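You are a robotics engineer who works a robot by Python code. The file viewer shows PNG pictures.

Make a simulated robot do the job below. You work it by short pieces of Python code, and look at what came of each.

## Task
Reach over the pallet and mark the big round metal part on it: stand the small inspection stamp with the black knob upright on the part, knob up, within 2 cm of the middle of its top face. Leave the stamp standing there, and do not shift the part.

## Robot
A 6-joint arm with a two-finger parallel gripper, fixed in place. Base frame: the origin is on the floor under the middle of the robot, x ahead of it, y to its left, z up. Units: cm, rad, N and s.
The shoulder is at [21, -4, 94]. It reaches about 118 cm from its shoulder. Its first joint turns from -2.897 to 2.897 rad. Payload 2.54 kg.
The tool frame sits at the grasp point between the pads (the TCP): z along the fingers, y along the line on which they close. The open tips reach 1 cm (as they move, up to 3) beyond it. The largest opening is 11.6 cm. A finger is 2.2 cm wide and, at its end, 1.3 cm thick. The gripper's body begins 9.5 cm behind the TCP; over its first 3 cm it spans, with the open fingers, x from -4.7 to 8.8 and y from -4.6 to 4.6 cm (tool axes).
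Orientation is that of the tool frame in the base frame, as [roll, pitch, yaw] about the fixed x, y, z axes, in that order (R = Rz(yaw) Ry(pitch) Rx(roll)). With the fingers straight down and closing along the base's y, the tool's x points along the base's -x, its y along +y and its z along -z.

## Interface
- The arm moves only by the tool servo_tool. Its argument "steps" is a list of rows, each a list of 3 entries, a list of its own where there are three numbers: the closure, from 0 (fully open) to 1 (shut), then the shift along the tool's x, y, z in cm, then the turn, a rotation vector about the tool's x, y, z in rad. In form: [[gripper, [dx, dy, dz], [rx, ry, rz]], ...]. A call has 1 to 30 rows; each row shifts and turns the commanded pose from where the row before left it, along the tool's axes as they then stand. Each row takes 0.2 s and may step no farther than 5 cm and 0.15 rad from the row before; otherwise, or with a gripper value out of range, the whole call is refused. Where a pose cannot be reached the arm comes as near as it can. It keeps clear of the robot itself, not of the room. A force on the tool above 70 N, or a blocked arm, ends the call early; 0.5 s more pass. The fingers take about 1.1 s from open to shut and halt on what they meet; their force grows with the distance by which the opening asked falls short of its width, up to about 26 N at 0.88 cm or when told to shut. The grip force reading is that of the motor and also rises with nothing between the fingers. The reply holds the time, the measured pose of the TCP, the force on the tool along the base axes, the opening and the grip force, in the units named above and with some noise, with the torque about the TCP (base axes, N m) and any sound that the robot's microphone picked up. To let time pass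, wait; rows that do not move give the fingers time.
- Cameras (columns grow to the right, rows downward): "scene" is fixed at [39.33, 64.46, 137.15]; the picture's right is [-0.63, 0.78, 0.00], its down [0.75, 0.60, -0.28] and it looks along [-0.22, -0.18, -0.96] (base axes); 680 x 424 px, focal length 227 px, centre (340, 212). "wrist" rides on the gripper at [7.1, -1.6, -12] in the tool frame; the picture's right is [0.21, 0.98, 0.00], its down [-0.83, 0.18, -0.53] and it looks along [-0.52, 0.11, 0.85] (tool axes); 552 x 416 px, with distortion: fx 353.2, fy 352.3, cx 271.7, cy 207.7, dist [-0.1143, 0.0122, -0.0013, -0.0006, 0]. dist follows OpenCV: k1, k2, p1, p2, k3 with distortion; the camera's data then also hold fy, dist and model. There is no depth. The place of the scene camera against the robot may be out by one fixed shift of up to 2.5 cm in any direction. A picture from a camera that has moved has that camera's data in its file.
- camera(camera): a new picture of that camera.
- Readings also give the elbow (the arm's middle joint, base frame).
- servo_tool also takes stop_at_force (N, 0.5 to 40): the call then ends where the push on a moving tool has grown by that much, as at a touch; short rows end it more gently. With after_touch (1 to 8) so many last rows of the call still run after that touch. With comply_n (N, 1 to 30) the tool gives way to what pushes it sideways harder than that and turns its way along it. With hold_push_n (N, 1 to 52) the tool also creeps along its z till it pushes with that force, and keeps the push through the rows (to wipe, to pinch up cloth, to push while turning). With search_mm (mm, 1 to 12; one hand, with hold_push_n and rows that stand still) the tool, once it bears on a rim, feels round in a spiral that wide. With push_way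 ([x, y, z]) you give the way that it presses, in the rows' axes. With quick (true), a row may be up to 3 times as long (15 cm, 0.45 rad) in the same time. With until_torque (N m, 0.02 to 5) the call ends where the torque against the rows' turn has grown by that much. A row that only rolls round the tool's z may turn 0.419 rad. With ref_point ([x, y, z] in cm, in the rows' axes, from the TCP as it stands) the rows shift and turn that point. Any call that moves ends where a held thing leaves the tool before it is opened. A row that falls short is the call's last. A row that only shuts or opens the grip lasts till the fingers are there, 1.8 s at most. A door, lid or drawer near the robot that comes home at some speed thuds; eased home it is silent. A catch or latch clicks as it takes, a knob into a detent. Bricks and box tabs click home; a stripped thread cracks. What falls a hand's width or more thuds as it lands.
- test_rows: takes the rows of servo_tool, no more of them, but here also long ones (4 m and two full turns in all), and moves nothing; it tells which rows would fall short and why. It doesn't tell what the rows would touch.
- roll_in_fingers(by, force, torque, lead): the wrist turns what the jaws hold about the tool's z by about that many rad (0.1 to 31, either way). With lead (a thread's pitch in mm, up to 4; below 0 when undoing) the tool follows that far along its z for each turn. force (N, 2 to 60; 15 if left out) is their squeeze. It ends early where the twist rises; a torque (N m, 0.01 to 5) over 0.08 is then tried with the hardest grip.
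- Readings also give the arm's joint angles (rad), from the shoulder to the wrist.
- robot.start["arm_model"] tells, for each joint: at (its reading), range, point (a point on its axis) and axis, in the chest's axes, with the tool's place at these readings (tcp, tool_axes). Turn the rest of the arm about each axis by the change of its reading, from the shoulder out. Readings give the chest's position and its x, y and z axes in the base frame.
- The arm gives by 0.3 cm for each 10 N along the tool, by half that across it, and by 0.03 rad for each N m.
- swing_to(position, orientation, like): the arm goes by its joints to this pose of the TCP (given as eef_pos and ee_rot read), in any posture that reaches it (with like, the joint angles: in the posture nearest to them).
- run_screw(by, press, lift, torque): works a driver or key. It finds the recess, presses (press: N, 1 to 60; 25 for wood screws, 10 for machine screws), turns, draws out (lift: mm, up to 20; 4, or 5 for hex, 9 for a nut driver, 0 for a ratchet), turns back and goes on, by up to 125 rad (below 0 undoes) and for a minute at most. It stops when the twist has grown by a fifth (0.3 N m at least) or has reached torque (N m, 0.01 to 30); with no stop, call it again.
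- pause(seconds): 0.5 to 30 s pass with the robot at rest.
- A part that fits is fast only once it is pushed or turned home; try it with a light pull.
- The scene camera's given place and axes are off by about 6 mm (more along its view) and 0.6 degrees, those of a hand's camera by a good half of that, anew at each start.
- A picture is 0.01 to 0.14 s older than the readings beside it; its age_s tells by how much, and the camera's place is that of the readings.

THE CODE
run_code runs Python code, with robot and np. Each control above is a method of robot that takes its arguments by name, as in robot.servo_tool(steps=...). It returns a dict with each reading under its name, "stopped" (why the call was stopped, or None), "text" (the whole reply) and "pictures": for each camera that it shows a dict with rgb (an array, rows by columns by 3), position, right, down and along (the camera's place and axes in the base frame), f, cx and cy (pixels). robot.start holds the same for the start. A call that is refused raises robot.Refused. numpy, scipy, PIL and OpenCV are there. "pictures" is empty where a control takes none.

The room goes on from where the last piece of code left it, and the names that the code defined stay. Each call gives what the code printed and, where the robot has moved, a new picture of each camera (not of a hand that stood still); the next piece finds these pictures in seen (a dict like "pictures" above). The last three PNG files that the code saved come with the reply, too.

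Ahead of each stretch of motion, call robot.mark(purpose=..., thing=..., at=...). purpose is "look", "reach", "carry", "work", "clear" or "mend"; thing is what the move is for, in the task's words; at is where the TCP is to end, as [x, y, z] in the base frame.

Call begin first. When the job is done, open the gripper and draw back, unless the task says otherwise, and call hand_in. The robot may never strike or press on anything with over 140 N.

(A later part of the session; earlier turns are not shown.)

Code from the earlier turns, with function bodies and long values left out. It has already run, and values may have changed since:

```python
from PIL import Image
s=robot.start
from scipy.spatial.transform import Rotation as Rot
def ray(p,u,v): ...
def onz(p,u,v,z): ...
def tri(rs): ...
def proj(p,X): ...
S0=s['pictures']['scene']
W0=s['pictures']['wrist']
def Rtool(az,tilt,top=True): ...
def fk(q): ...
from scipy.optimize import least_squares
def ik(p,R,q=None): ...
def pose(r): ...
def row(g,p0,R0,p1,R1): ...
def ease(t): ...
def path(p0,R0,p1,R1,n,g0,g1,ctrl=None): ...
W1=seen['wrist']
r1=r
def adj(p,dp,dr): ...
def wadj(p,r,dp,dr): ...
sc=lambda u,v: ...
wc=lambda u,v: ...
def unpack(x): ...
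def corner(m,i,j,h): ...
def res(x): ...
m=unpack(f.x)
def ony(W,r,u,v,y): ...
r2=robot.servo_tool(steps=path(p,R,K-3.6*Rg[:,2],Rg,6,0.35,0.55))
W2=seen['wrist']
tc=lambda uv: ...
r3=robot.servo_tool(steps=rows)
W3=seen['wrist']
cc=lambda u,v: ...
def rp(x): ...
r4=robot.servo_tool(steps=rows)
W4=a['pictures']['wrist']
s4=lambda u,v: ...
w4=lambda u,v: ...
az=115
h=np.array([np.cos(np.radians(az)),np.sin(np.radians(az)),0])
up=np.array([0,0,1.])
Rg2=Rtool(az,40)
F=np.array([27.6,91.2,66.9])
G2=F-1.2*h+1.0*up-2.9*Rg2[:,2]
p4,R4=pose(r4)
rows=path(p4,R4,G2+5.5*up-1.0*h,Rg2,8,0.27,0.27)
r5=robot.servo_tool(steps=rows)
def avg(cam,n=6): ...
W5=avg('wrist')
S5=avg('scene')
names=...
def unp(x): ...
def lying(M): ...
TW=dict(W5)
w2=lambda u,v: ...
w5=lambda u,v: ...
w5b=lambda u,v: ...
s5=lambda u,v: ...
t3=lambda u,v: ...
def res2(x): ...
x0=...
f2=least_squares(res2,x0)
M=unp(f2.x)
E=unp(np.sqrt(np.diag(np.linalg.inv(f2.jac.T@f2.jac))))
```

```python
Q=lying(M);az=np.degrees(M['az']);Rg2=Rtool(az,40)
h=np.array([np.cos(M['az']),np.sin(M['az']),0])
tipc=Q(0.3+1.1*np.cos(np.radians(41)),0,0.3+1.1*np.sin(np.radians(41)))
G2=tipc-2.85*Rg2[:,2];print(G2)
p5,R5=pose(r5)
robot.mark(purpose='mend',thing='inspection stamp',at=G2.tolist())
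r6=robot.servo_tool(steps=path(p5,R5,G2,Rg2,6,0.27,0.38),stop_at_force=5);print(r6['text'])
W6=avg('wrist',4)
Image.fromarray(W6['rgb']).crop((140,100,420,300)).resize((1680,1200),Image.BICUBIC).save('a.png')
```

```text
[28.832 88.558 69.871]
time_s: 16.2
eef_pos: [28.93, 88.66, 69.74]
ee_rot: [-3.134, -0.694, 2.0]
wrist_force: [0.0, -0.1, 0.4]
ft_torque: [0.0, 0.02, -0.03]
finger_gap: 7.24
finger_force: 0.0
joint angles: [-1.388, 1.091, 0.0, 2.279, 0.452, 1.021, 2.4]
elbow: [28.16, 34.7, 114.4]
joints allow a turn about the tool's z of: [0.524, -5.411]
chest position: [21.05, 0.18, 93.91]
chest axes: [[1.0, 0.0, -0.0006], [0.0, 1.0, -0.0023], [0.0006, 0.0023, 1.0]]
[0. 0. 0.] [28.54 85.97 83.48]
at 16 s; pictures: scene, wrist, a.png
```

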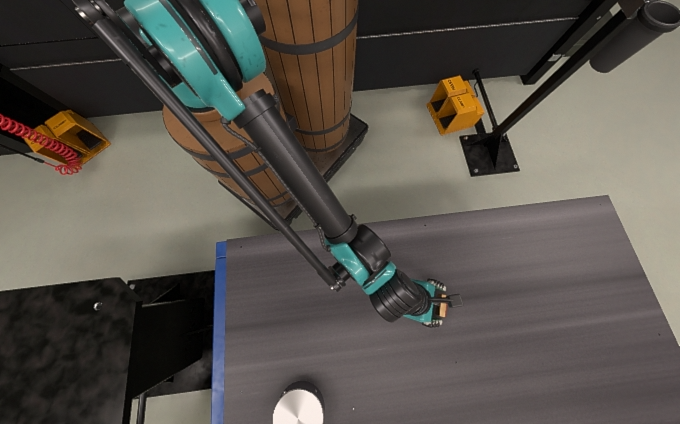

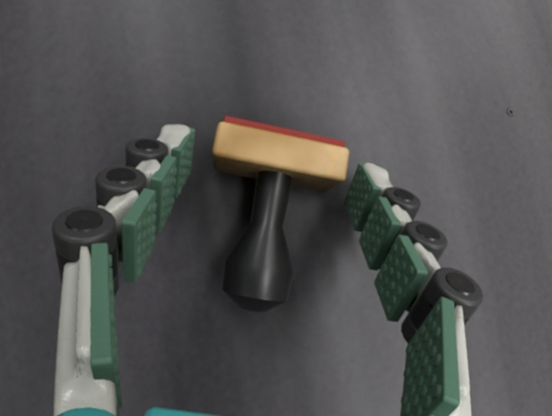

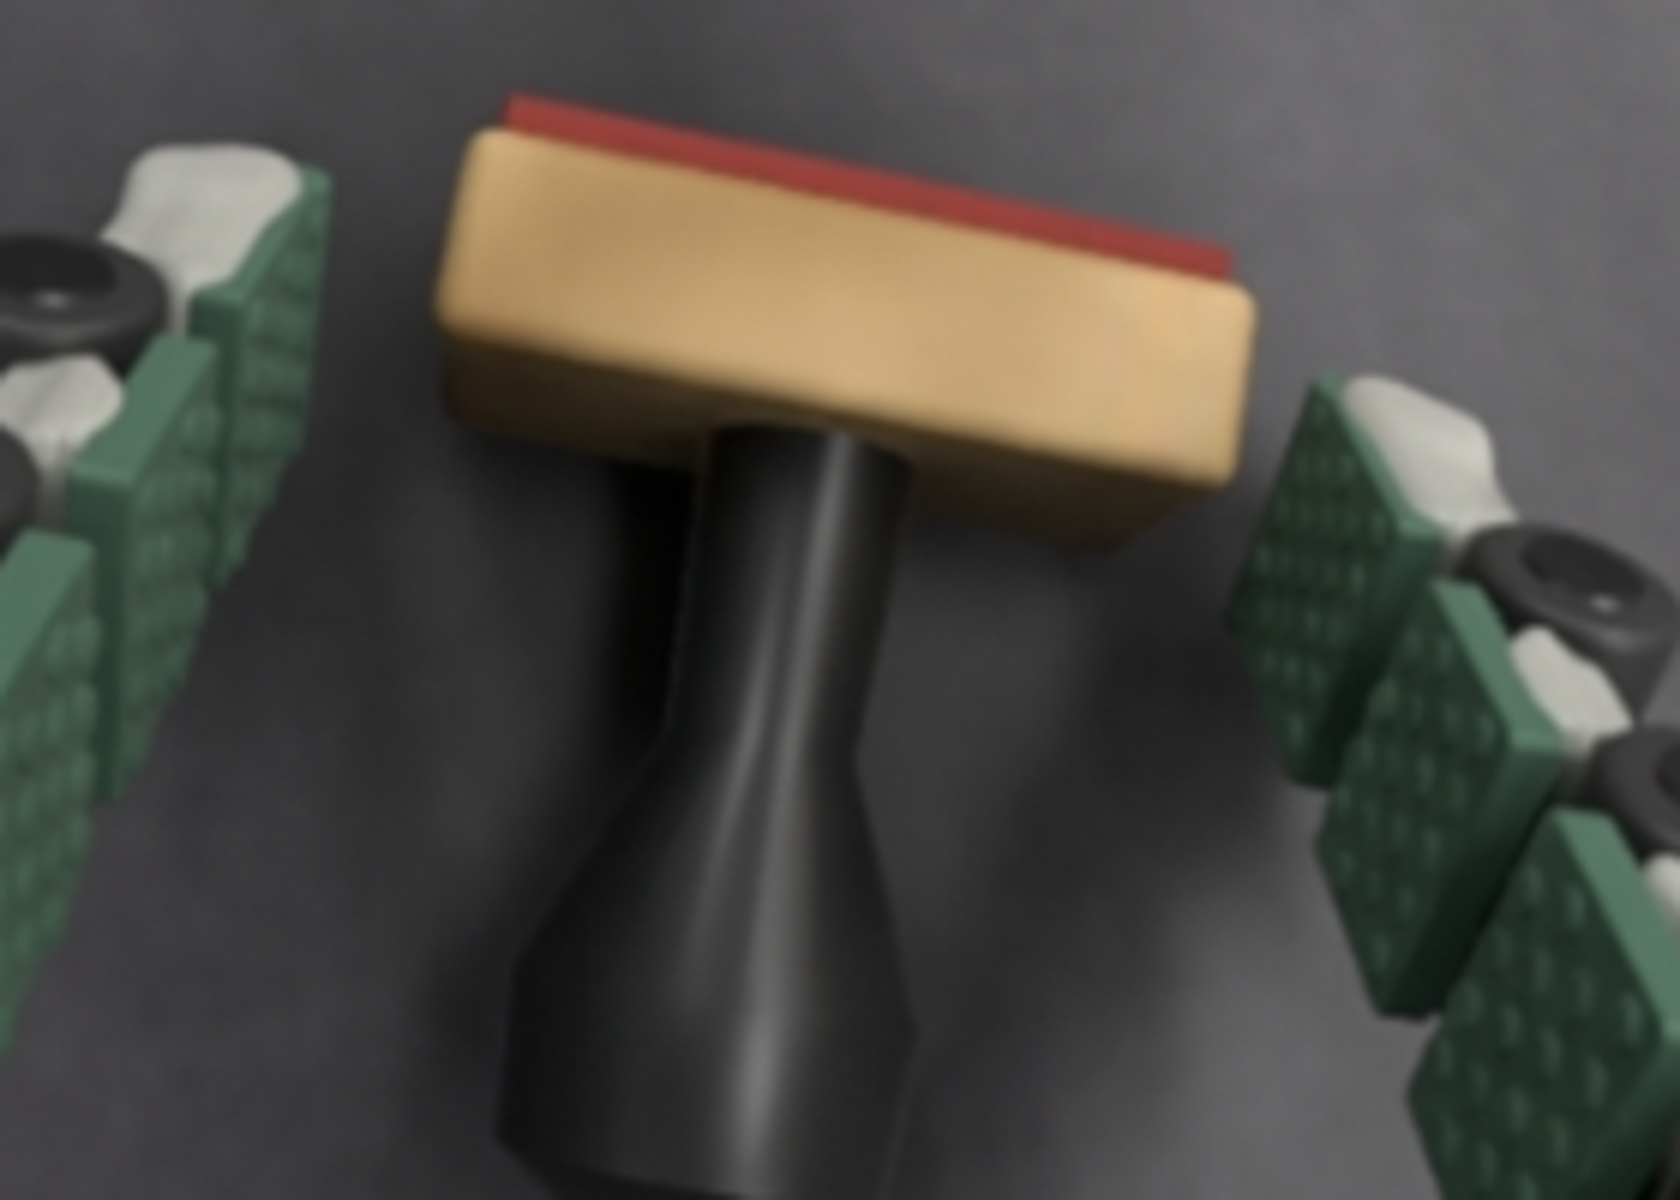

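```python
T=adj(TW,M['wp'],M['wr'])
w6=lambda u,v:(140+u/6-.5,100+v/6-.5)
L=M['L']/2;Wd=M['Wd'];hb=M['hb'];hr=M['hr'];H=M['H']
# stamp frame: coords (a,y,b) ; in tool frame
def nominal(t=np.radians(40)):
    d=np.array([np.cos(t),0,np.sin(t)]);b=np.array([np.sin(t),0,-np.cos(t)])
    return np.stack([-d,[0,1,0],b],1)
def inhand(obs):
    def f(x):
        R=Rot.from_rotvec(x[3:]).as_matrix()@nominal()
        return np.concatenate([proj(T,x[:3]+R@np.array(X))[0]-uv for X,uv in obs])
    r=least_squares(f,[0.3,0,4.3,0,0,0]);R=Rot.from_rotvec(r.x[3:]).as_matrix()@nominal()
    print(r.x,np.abs(r.fun).max())
    for sx in(1,-1):
        for sy in (1,-1):print('tip corner',sx,sy,R.T@(np.array([sx*1.1,sy*2.8,2.85])-r.x[:3]))
    return r.x[:3],R
o6=inhand([((hb,-L,Wd),w6(430,322)),((hb,L,Wd),w6(1235,487)),((hr,-L,Wd),w6(473,124)),((hr,L,Wd),w6(1258,290)),((hb,-L,0),w6(445,420)),((hb,L,0),w6(1110,555)),((0,0,Wd-.15),w6(873,170)),((H,0,Wd/2),(256.5,310.5))])
```

```text
[ 0.266  0.014  4.299  0.034 -0.024  0.006] 1.7964957380941655
tip corner 1 1 [0.38  2.731 1.719]
tip corner 1 -1 [ 0.281 -2.866  1.556]
tip corner -1 1 [2.032 2.744 0.266]
tip corner -1 -1 [ 1.933 -2.853  0.103]
at 16 s; pictures: none, as the robot has not moved
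```

```python
r7=robot.servo_tool(steps=[[1.0,[0,0,0],[0,0,0]]]);print(r7['text'])
W7=avg('wrist',4)
Image.fromarray(W7['rgb']).crop((140,100,420,320)).resize((1680,1320),Image.BICUBIC).save('a.png')
```

```text
time_s: 17.5
eef_pos: [28.93, 88.66, 69.79]
ee_rot: [-3.14, -0.694, 2.001]
wrist_force: [0.1, -0.2, 3.6]
mean force: [0.1, 0.16, 1.35]
ft_torque: [0.0, 0.04, 0.0]
finger_gap: 5.61
finger_force: 25.4
joint angles: [-1.389, 1.089, 0.0, 2.279, 0.449, 1.019, 2.4]
elbow: [28.3, 34.83, 114.65]
joints allow a turn about the tool's z of: [0.524, -5.411]
chest position: [21.05, 0.16, 93.91]
chest axes: [[1.0, 0.0, -0.0005], [0.0, 1.0, -0.0021], [0.0005, 0.0021, 1.0]]
[0. 0. 0.] [28.32 85.91 83.6 ]
at 18 s; pictures: scene, wrist, a.png
```

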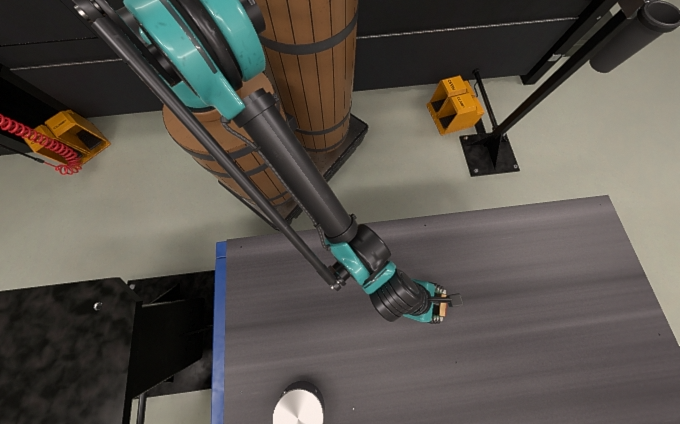

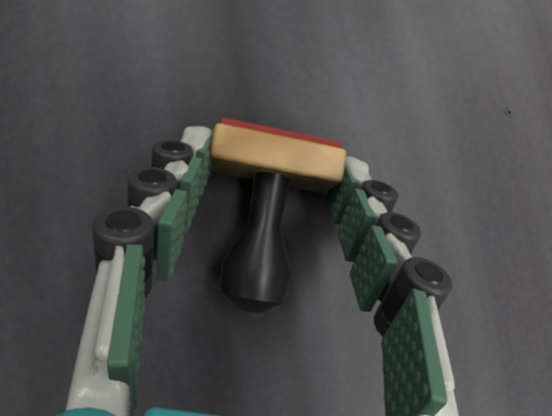

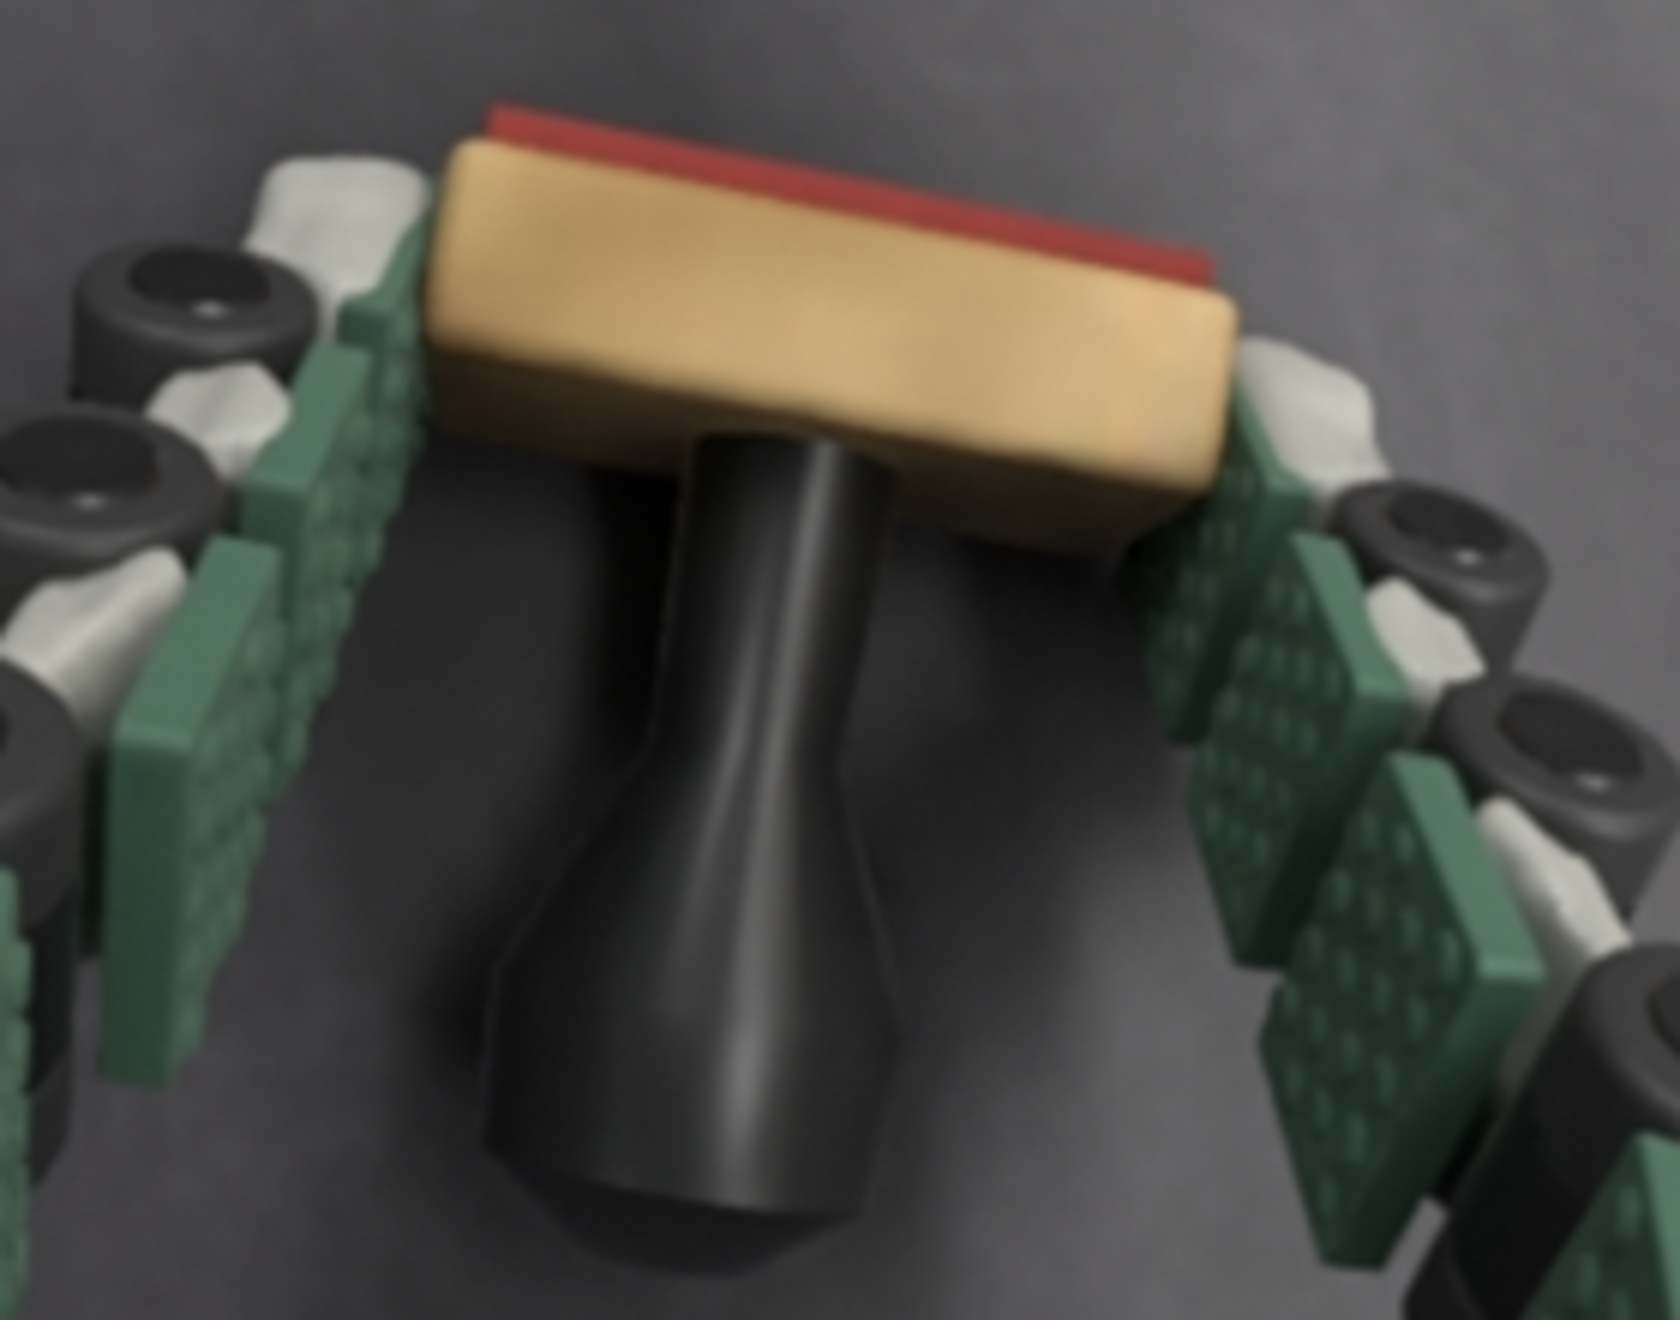

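```python
o7=inhand([((hb,-L,Wd),w6(418,333)),((hb,L,Wd),w6(1217,495)),((hr,-L,Wd),w6(455,134)),((hr,L,Wd),w6(1240,297)),((hb,-L,0),w6(428,428)),((hb,L,0),w6(1092,560)),((0,0,Wd-.15),w6(854,179)),((H,0,Wd/2),w6(688,1277))])
Sa=adj(S0,M['sp'],M['sr']);m['zt']=M['zt']
fp=least_squares(rp,[70,77,5,4]);print(fp.x)
C=np.r_[fp.x[:2],M['zt']+fp.x[3]]
ft,Rs=o7
def upright(azp,Rs):
    Rb=Rtool(azp,50,False);a=Rb@Rs[:,0];v=np.cross(a,up)
    return Rot.from_rotvec(v/np.linalg.norm(v)*np.arccos(a@up)).as_matrix()@Rb
Rp=Rtool(40,49,False);place=C-Rp@ft;print(place,Rp@Rs[:,0])
p7,R7=pose(r7);lift=p7+3*up;hover=place+3*up
rowsA=path(p7,R7,lift,R7,4,1,1)
rowsB=path(lift,R7,hover,Rp,26,1,1,ctrl=(lift+np.array([3,-1,9]),hover+np.array([-14,4,5])))
print(max(np.linalg.norm(r[1]) for r in rowsB),max(np.linalg.norm(r[2]) for r in rowsB))
t=robot.test_rows(steps=rowsA+rowsB)['text'];print(t)
p,R=lift,R7;q=ik(p,R)[0]
for i,rw in enumerate(rowsB):
    p=p+R@np.array(rw[1]);R=R@Rot.from_rotvec(rw[2]).as_matrix();q,c_=ik(p,R,q)
    if i%2:print(p,q,round(np.degrees(np.arccos(-R[2,2]))))
if 'every row' in t:
    robot.mark(purpose='carry',thing='inspection stamp',at=place.tolist())
    r8=robot.servo_tool(steps=rowsA);print(r8['text'])
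    W8=avg('wrist',4)
    Image.fromarray(W8['rgb']).crop((140,100,420,320)).resize((1680,1320),Image.BICUBIC).save('a.png')
```

```text
[ 0.179 -0.12   4.277  0.046 -0.026  0.009] 1.8036473919883633
tip corner 1 1 [0.322 2.842 1.798]
tip corner 1 -1 [ 0.191 -2.752  1.568]
tip corner -1 1 [1.971 2.863 0.342]
tip corner -1 -1 [ 1.84  -2.731  0.112]
[70.152 76.02   5.838  4.462]
[67.692 74.112 74.048] [-0.021  0.013  1.   ]
2.907164169690876 0.12928186061953517
every row is in reach
[29.097 88.602 73.237] [-1.39   1.027  0.     1.353  0.493  0.858  2.271] 39
[29.725 88.368 74.405] [-1.391  1.015 -0.     1.332  0.424  0.913  2.234] 36
[31.11  87.821 75.969] [-1.39   0.997  0.     1.307  0.33   0.989  2.16 ] 32
[33.525 86.838 77.589] [-1.383  0.976  0.     1.287  0.221  1.066  2.041] 27
[37.076 85.384 78.969] [-1.368  0.952  0.     1.285  0.104  1.12   1.879] 24
[41.632 83.534 79.904] [-1.345  0.924 -0.     1.309 -0.019  1.132  1.688] 22
[46.849 81.458 80.295] [-1.312  0.897  0.     1.358 -0.142  1.092  1.487] 25
[52.249 79.378 80.155] [-1.273  0.876  0.     1.42  -0.259  1.004  1.295] 30
[57.328 77.507 79.59 ] [-1.229  0.865 -0.     1.483 -0.366  0.888  1.127] 35
[61.654 76.004 78.779] [-1.186  0.867 -0.     1.533 -0.462  0.764  0.995] 41
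[64.928 74.941 77.939] [-1.149  0.876  0.     1.567 -0.542  0.655  0.902] 45
[66.978 74.319 77.296] [-1.125  0.887 -0.     1.585 -0.6    0.58   0.849] 48
[67.692 74.112 77.048] [-1.116  0.892 -0.     1.591 -0.623  0.553  0.831] 49
time_s: 18.7
eef_pos: [28.76, 88.64, 72.75]
ee_rot: [3.141, -0.693, 2.001]
wrist_force: [0.1, -0.1, -1.2]
ft_torque: [-0.03, 0.03, 0.01]
finger_gap: 5.61
finger_force: 25.3
joint angles: [-1.389, 1.044, 0.0, 2.241, 0.447, 1.019, 2.4]
elbow: [27.75, 33.79, 116.44]
joints allow a turn about the tool's z of: [0.524, -5.411]
chest position: [21.05, 0.17, 93.91]
chest axes: [[1.0, 0.0, -0.0006], [0.0, 1.0, -0.0023], [0.0006, 0.0023, 1.0]]
[0. 0. 0.] [28.33 85.89 86.65]
at 19 s; pictures: scene, wrist, a.png
```

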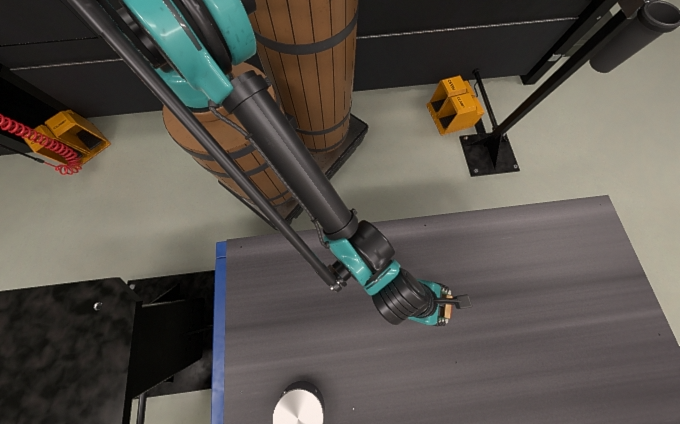

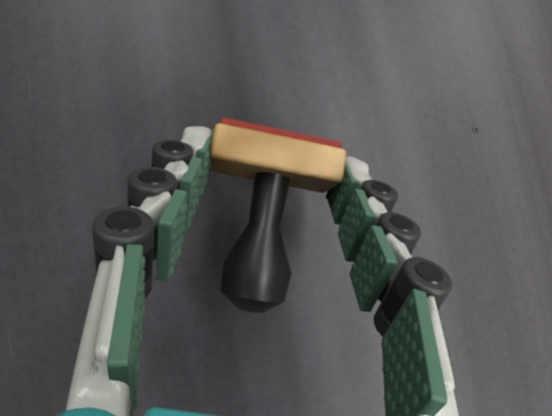

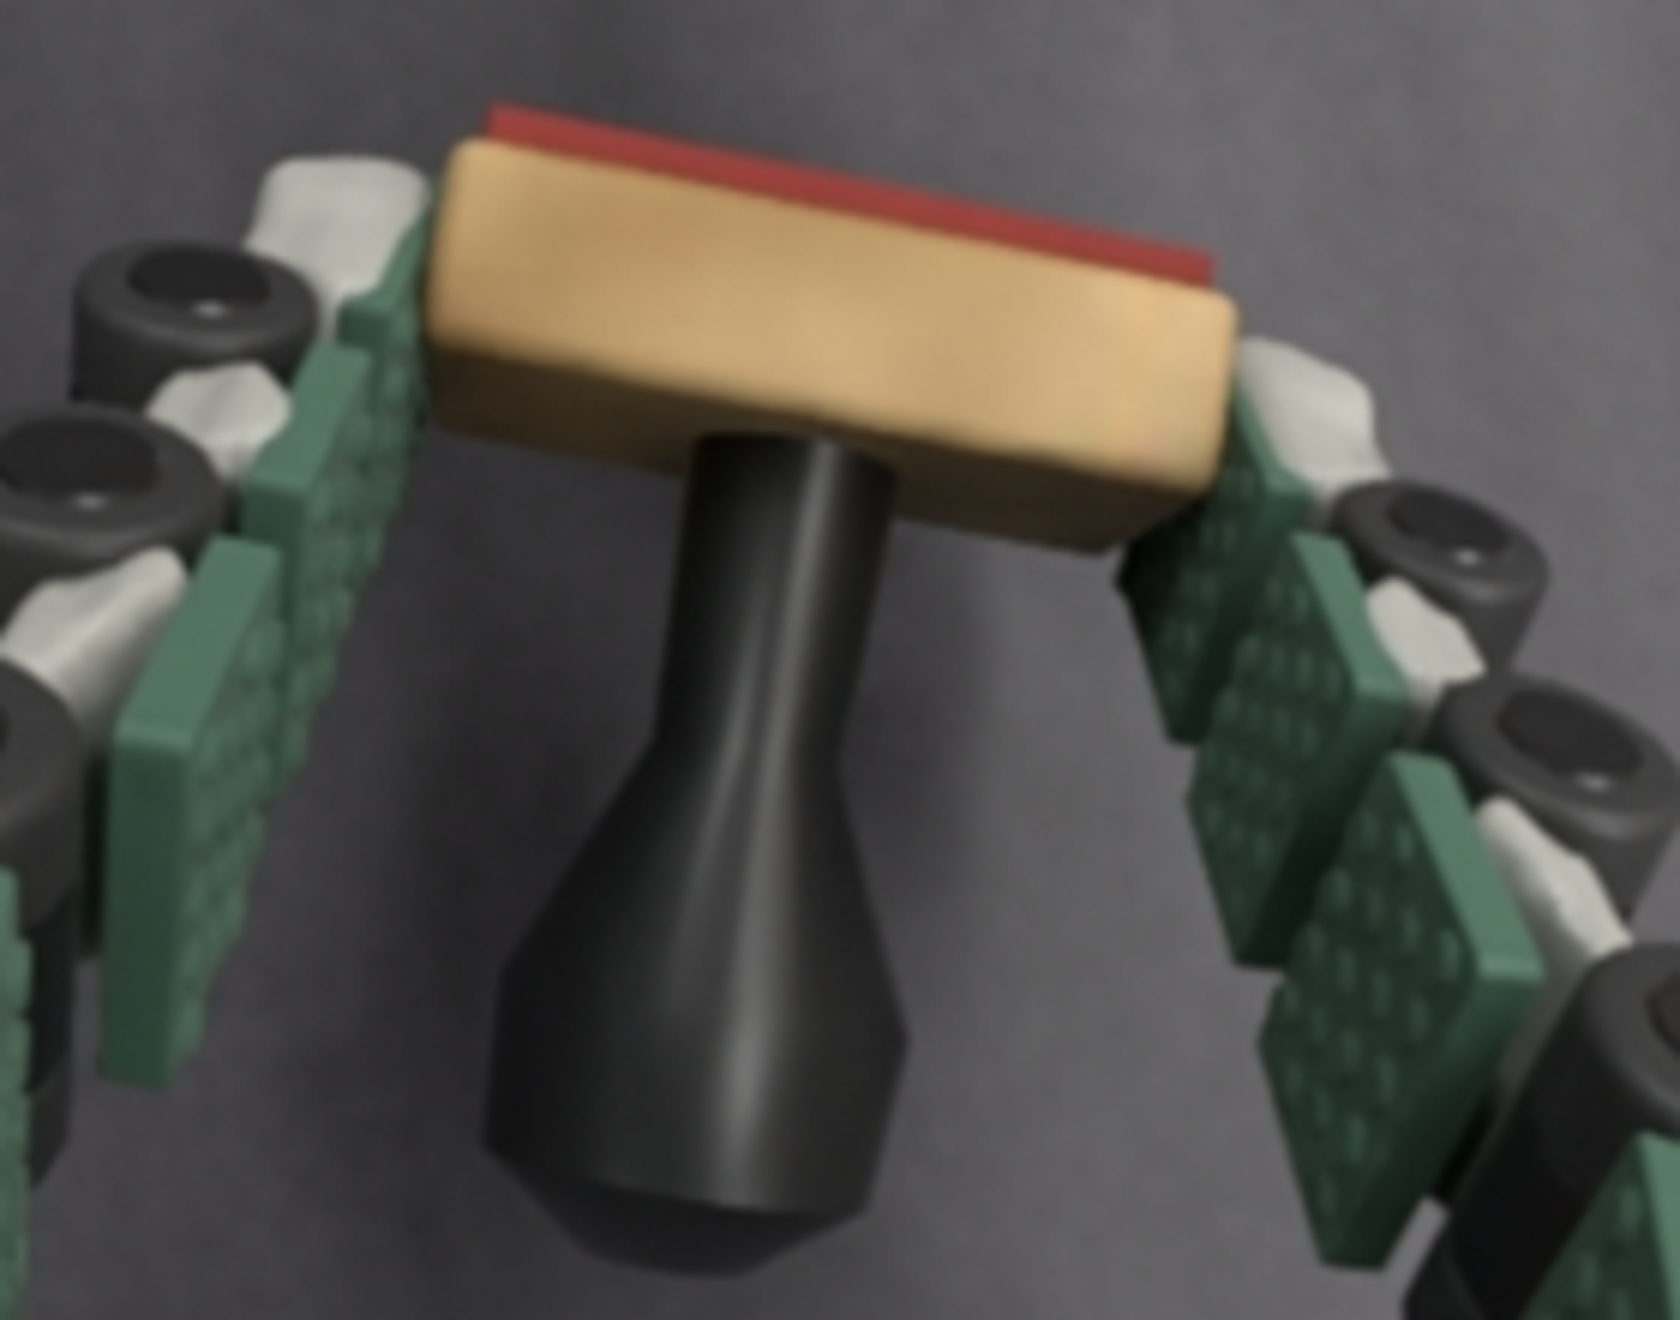

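```python
fc=ft+Rs@np.array([0,0,Wd/2])
Rp=Rtool(40,48.7,False);place=C-Rp@fc;hover=place+3*up;print(fc,place)
p8,R8=pose(r8)
rowsB=path(p8,R8,hover,Rp,26,1,1,ctrl=(p8+np.array([3,-1,9]),hover+np.array([-14,4,5])))
t=robot.test_rows(steps=rowsB)['text'];print(t)
if 'every row' in t:
    robot.mark(purpose='carry',thing='inspection stamp',at=place.tolist())
    r9=robot.servo_tool(steps=rowsB);print(r9['text'])
    W9=avg('wrist',4);S9=avg('scene',4)
    Image.fromarray(W9['rgb']).resize((1656,1248),Image.BICUBIC).save('a.png')
    Image.fromarray(S9['rgb']).crop((240,334,360,424)).resize((1200,900),Image.BICUBIC).save('b.png')
```

```text
[ 1.089 -0.063  3.248] [68.792 74.962 74.069]
every row is in reach
time_s: 24.3
eef_pos: [68.93, 75.13, 76.79]
ee_rot: [3.13, 0.845, -2.452]
wrist_force: [-0.1, 0.0, -0.3]
ft_torque: [0.0, -0.02, -0.02]
finger_gap: 5.56
finger_force: 25.4
joint angles: [-1.101, 0.944, 0.0, 2.316, -0.408, 0.805, 0.571]
elbow: [37.16, 28.34, 120.22]
joints allow a turn about the tool's z of: [2.443, -3.491]
chest position: [21.07, 0.14, 93.9]
chest axes: [[1.0, 0.0, -0.0008], [0.0, 1.0, -0.0019], [0.0008, 0.0019, 1.0]]
[0. 0. 0.] [59.52 65.09 79.5 ]
[0. 0. 0.] [ 39.33  64.46 137.15]
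at 24 s; pictures: scene, wrist, a.png, b.png
```

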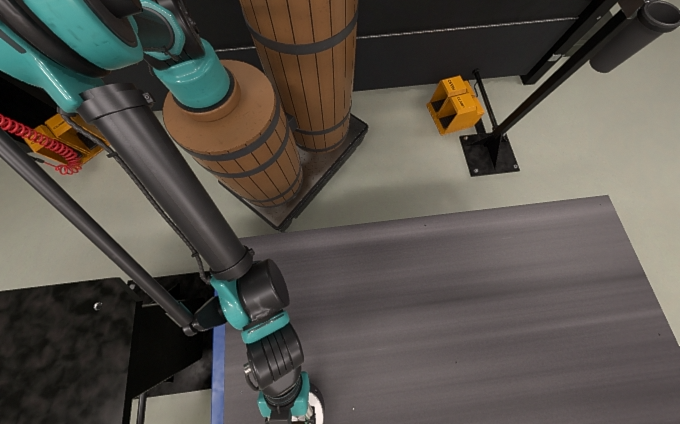

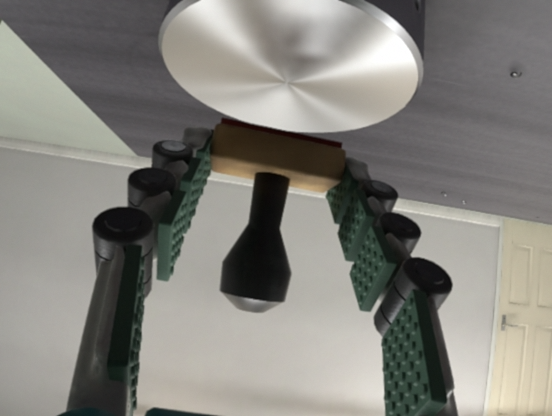

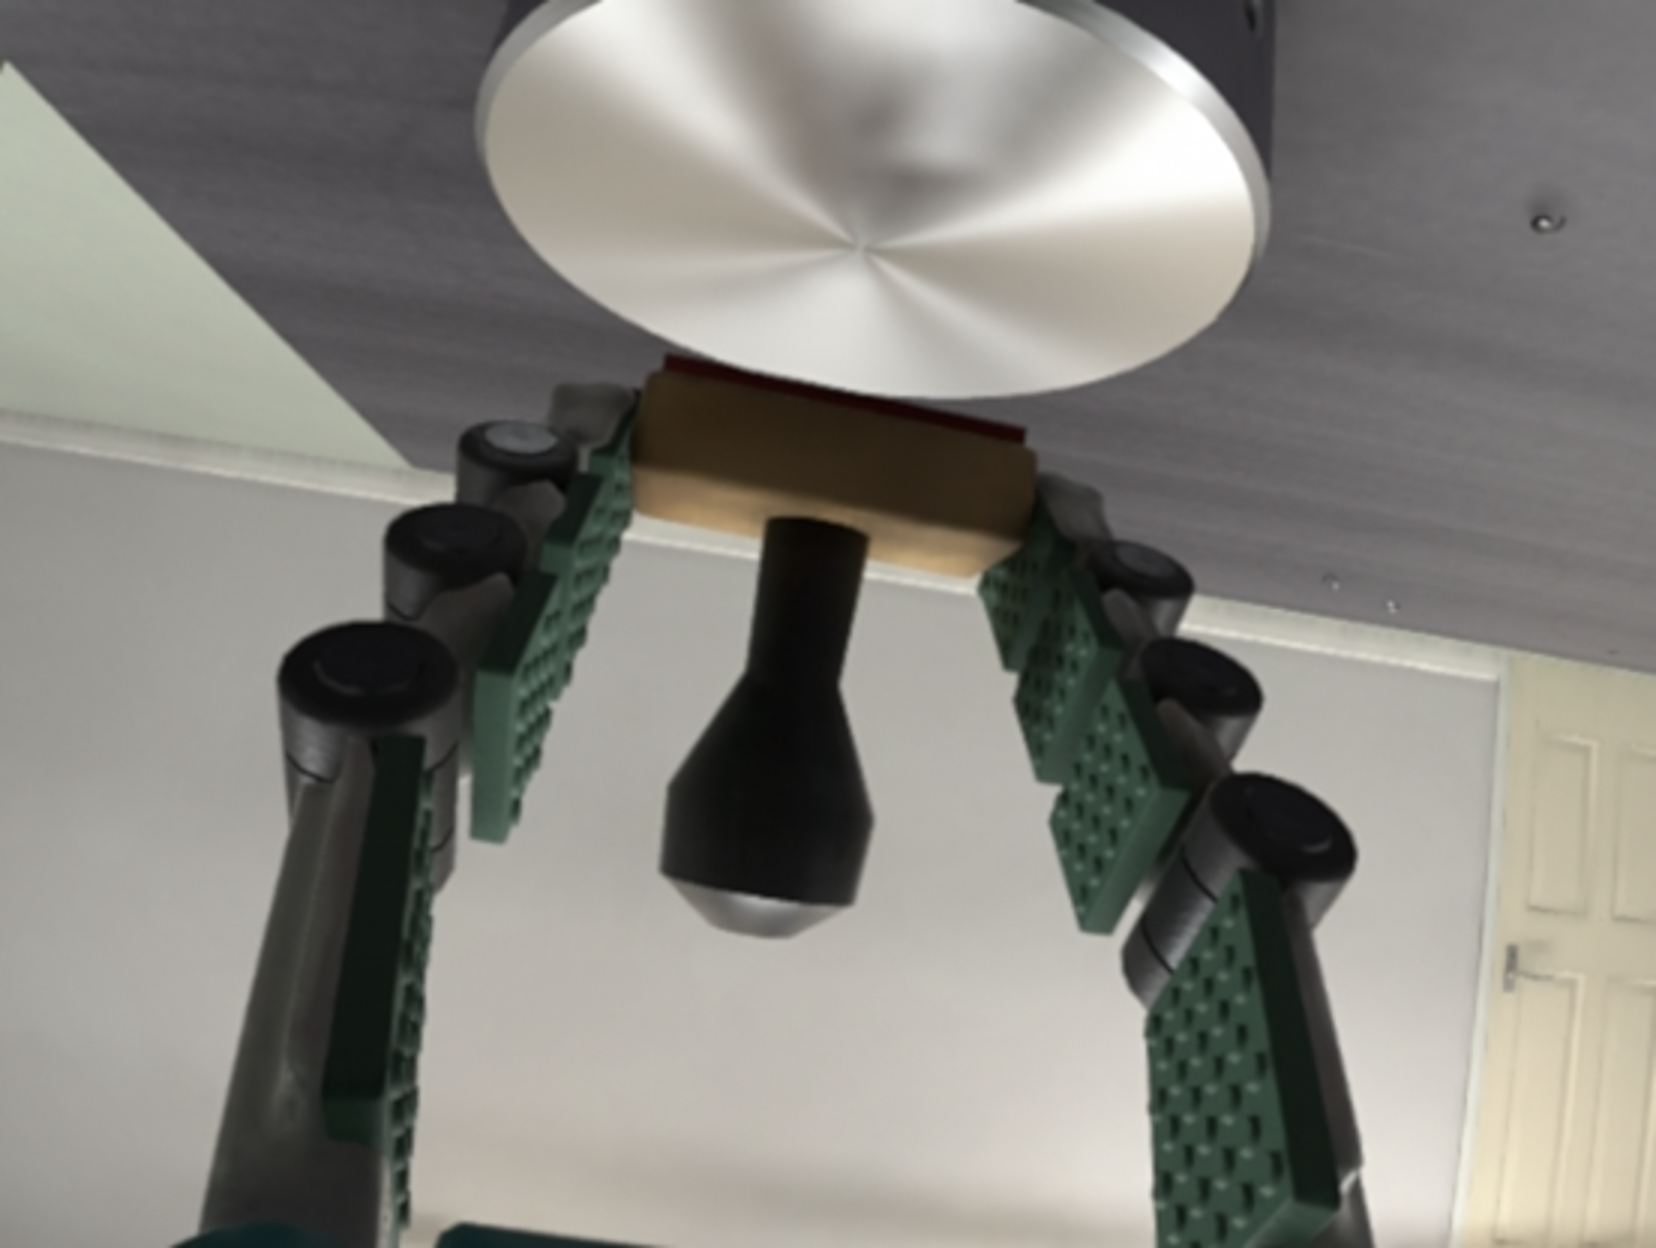

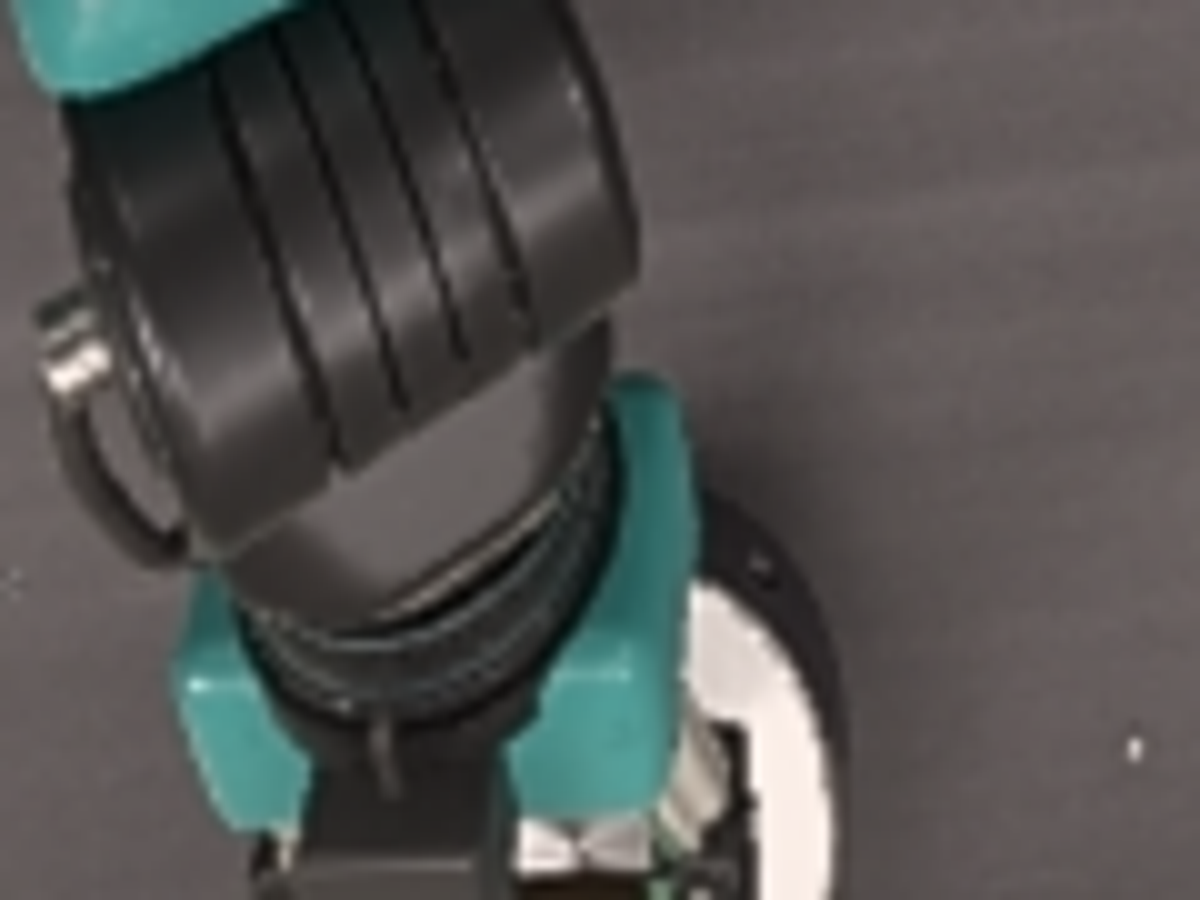

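```python
B9=wadj(W9,r9,M['wp'],M['wr'])
C9,e=tri([ray(B9,*t3(862,248)),ray(Sa,*cc(455,652))]);print(C9,e,C,proj(B9,C)*3)
rim=[(486,140),(520,240),(600,305),(950,398),(1100,378),(1215,322),(1255,225),(1200,110),(1100,35),(590,5),(520,60)]
P=np.array([onz(B9,*t3(*q),C9[2]) for q in rim]);print(np.linalg.norm(P-C9,axis=1))
print([np.linalg.norm(onz(B9,*t3(*q),C9[2]-.2)[:2]-C9[:2]) for q in [(475,125),(1270,210)]])
print(tri([ray(B9,*t3(1545,222)),ray(Sa,353.6,408.8)]))
p9,R9=pose(r9);print('foot',p9+R9@fc,R9@Rs[:,0],R9.T@(W9['position']-p9))
```

```text
[70.085 75.946 71.191] [np.float64(0.04345801752759647), np.float64(0.04345801752759606)] [70.152 76.02  71.107] [[858.14  245.419]]
[5.641 5.771 5.718 5.653 5.633 5.761 5.723 5.728 5.729 5.667 5.625]
[np.float64(5.844063875171502), np.float64(5.908107055920914)]
(array([62.173, 86.383, 66.721]), [np.float64(0.00033078918403914537), np.float64(0.000330789184050168)])
foot [70.263 76.196 73.819] [-0.008  0.014  1.   ] [  7.031  -1.62  -12.026]
at 24 s; pictures: none, as the robot has not moved
```

```python
place=C9-Rp@fc
robot.mark(purpose='carry',thing='inspection stamp',at=place.tolist())
rows=[];pp,RR=p9,R9
for t_ in (0.15,0.37,0.6,0.82,1.0):
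    pn=p9+(place+0.5*up-p9)*t_;Rn=R9@Rot.from_rotvec(t_*Rot.from_matrix(R9.T@Rp).as_rotvec()).as_matrix()
    rows.append(row(1,pp,RR,pn,Rn));pp,RR=pn,Rn
rows+=[[1.0,(Rp.T@(-d*up)).tolist(),[0,0,0]] for d in [0.2]+[0.08]*10]
r10=robot.servo_tool(steps=rows,stop_at_force=2.5);print(r10['text'])
p10,R10=pose(r10);print('foot',p10+R10@fc)
W10=avg('wrist',4)
Image.fromarray(W10['rgb']).crop((130,40,440,330)).resize((1395,1305),Image.BICUBIC).rotate(180).save('a.png')
```

```text
time_s: 27.5
eef_pos: [68.67, 74.88, 74.2]
ee_rot: [-3.14, 0.854, -2.439]
wrist_force: [0.4, 0.3, 2.7]
ft_torque: [0.0, -0.1, 0.01]
finger_gap: 5.6
finger_force: 25.5
joint angles: [-1.105, 0.984, 0.0, 2.365, -0.426, 0.805, 0.578]
elbow: [37.69, 29.21, 118.41]
joints allow a turn about the tool's z of: [2.443, -3.491]
chest position: [20.95, 0.18, 94.07]
chest axes: [[1.0, 0.0, -0.0007], [0.0, 1.0, -0.0018], [0.0007, 0.0018, 1.0]]
stopped in row 14: the force on the tool changed by as much as was asked; the commanded pose now lies on the row's line, as far along as the tool got
foot [70.037 75.948 71.245]
[0. 0. 0.] [59.17 64.82 76.78]
at 28 s; pictures: scene, wrist, a.png
```

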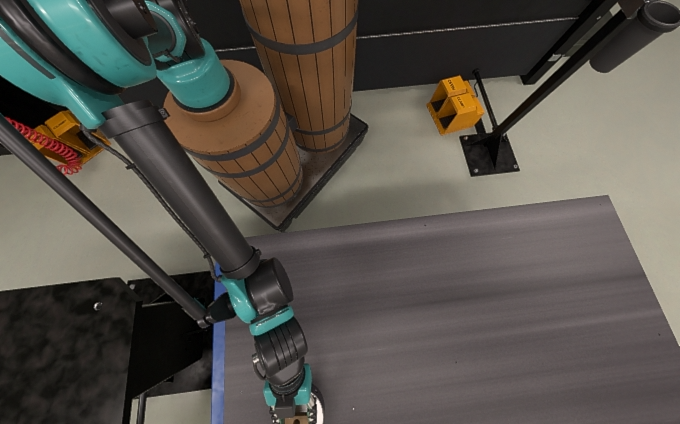

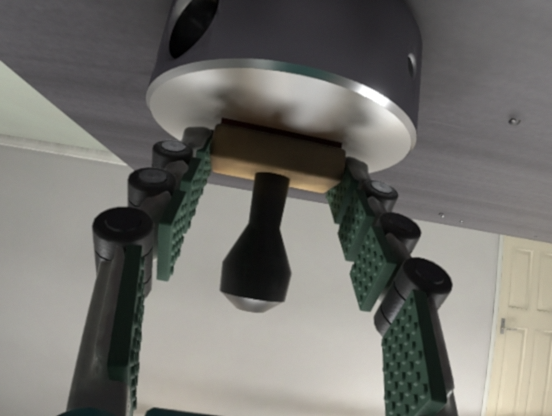

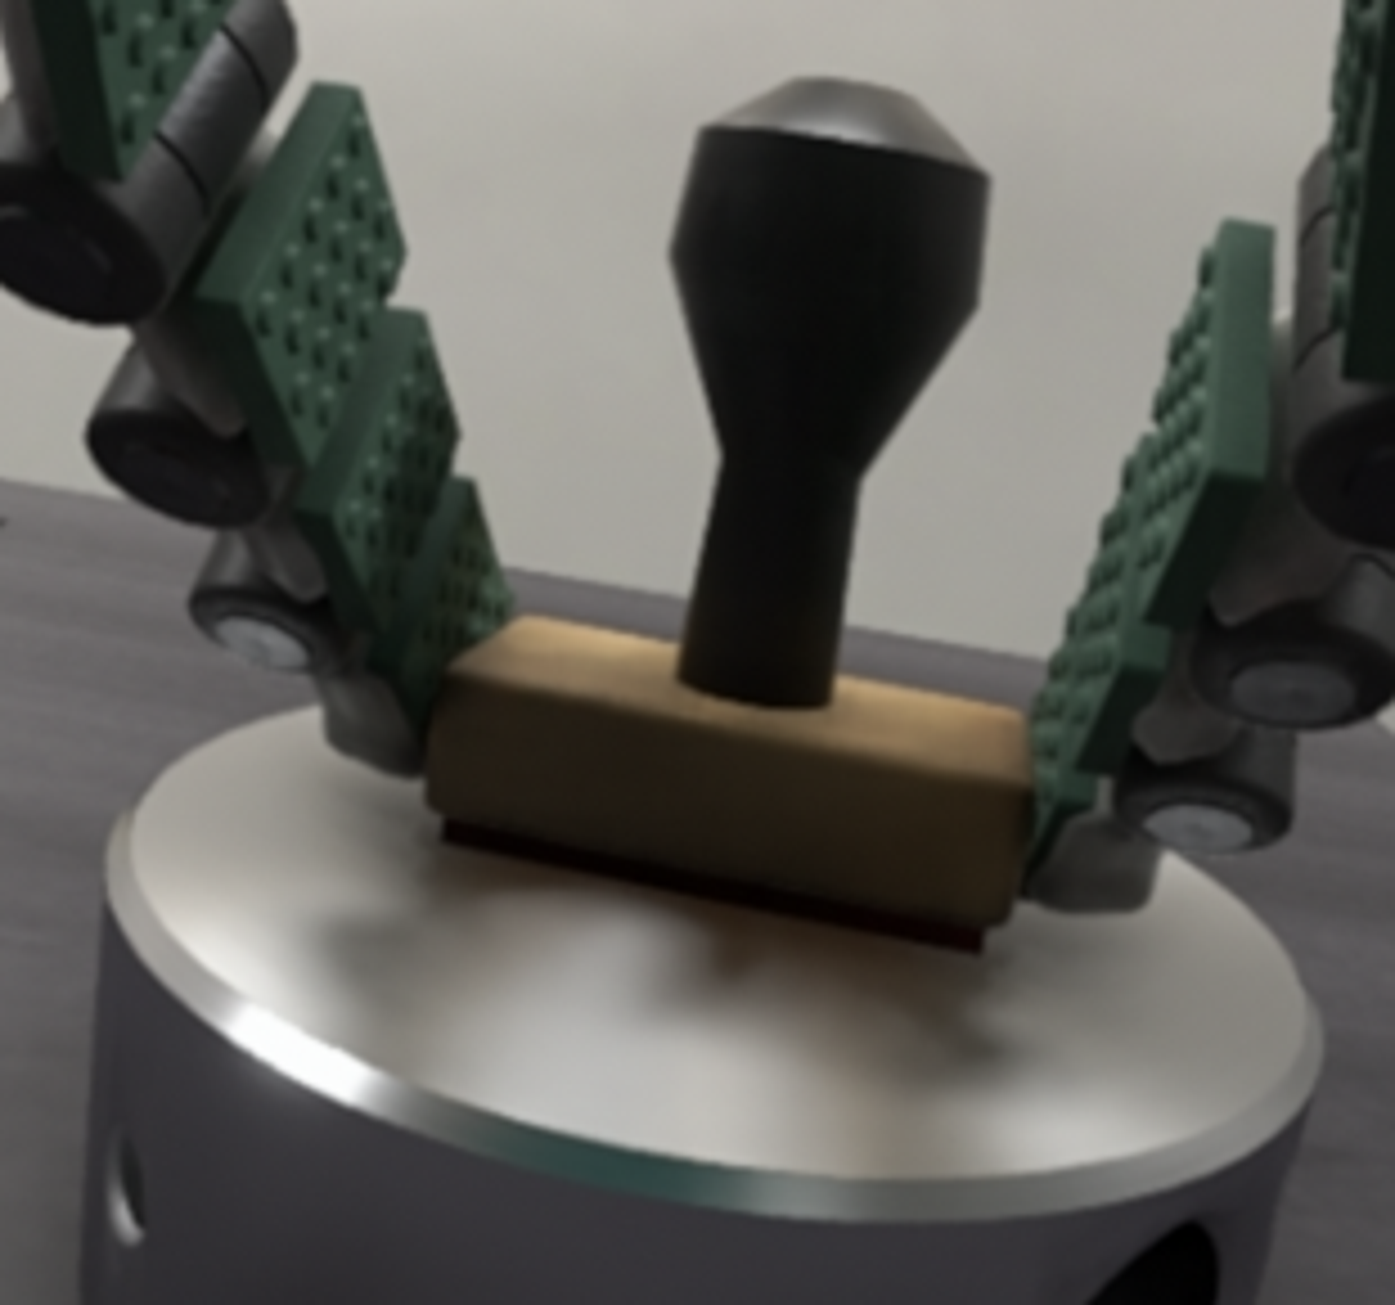

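```python
end=p10-14*R10[:,2]+3*up
robot.mark(purpose='clear',thing='inspection stamp',at=end.tolist())
r11=robot.servo_tool(steps=[[0.3,[0,0,0],[0,0,0]]]+path(p10,R10,end,R10,9,0.3,0.0));print(r11['text'])
W11=avg('wrist',4);S11=avg('scene',4)
Image.fromarray(W11['rgb']).resize((1656,1248),Image.BICUBIC).save('a.png')
Image.fromarray(np.hstack([S0['rgb'][364:424,260:340],S11['rgb'][364:424,260:340]])).resize((1600,600),Image.BICUBIC).save('b.png')
```

```text
time_s: 30.5
eef_pos: [60.66, 68.07, 86.56]
ee_rot: [-3.137, 0.844, -2.435]
wrist_force: [0.0, -0.6, -0.4]
ft_torque: [0.02, 0.04, 0.02]
finger_gap: 11.48
finger_force: 0.0
joint angles: [-1.168, 0.635, 0.0, 2.321, -0.473, 0.84, 0.649]
elbow: [31.48, 20.24, 130.01]
joints allow a turn about the tool's z of: [2.269, -3.665]
chest position: [20.94, 0.15, 94.07]
chest axes: [[1.0, 0.0, -0.0007], [0.0, 1.0, -0.0015], [0.0007, 0.0015, 1.0]]
[0. 0. 0.] [51.28 58.03 89.34]
[0. 0. 0.] [ 39.33  64.46 137.15]
at 31 s; pictures: scene, wrist, a.png, b.png
```

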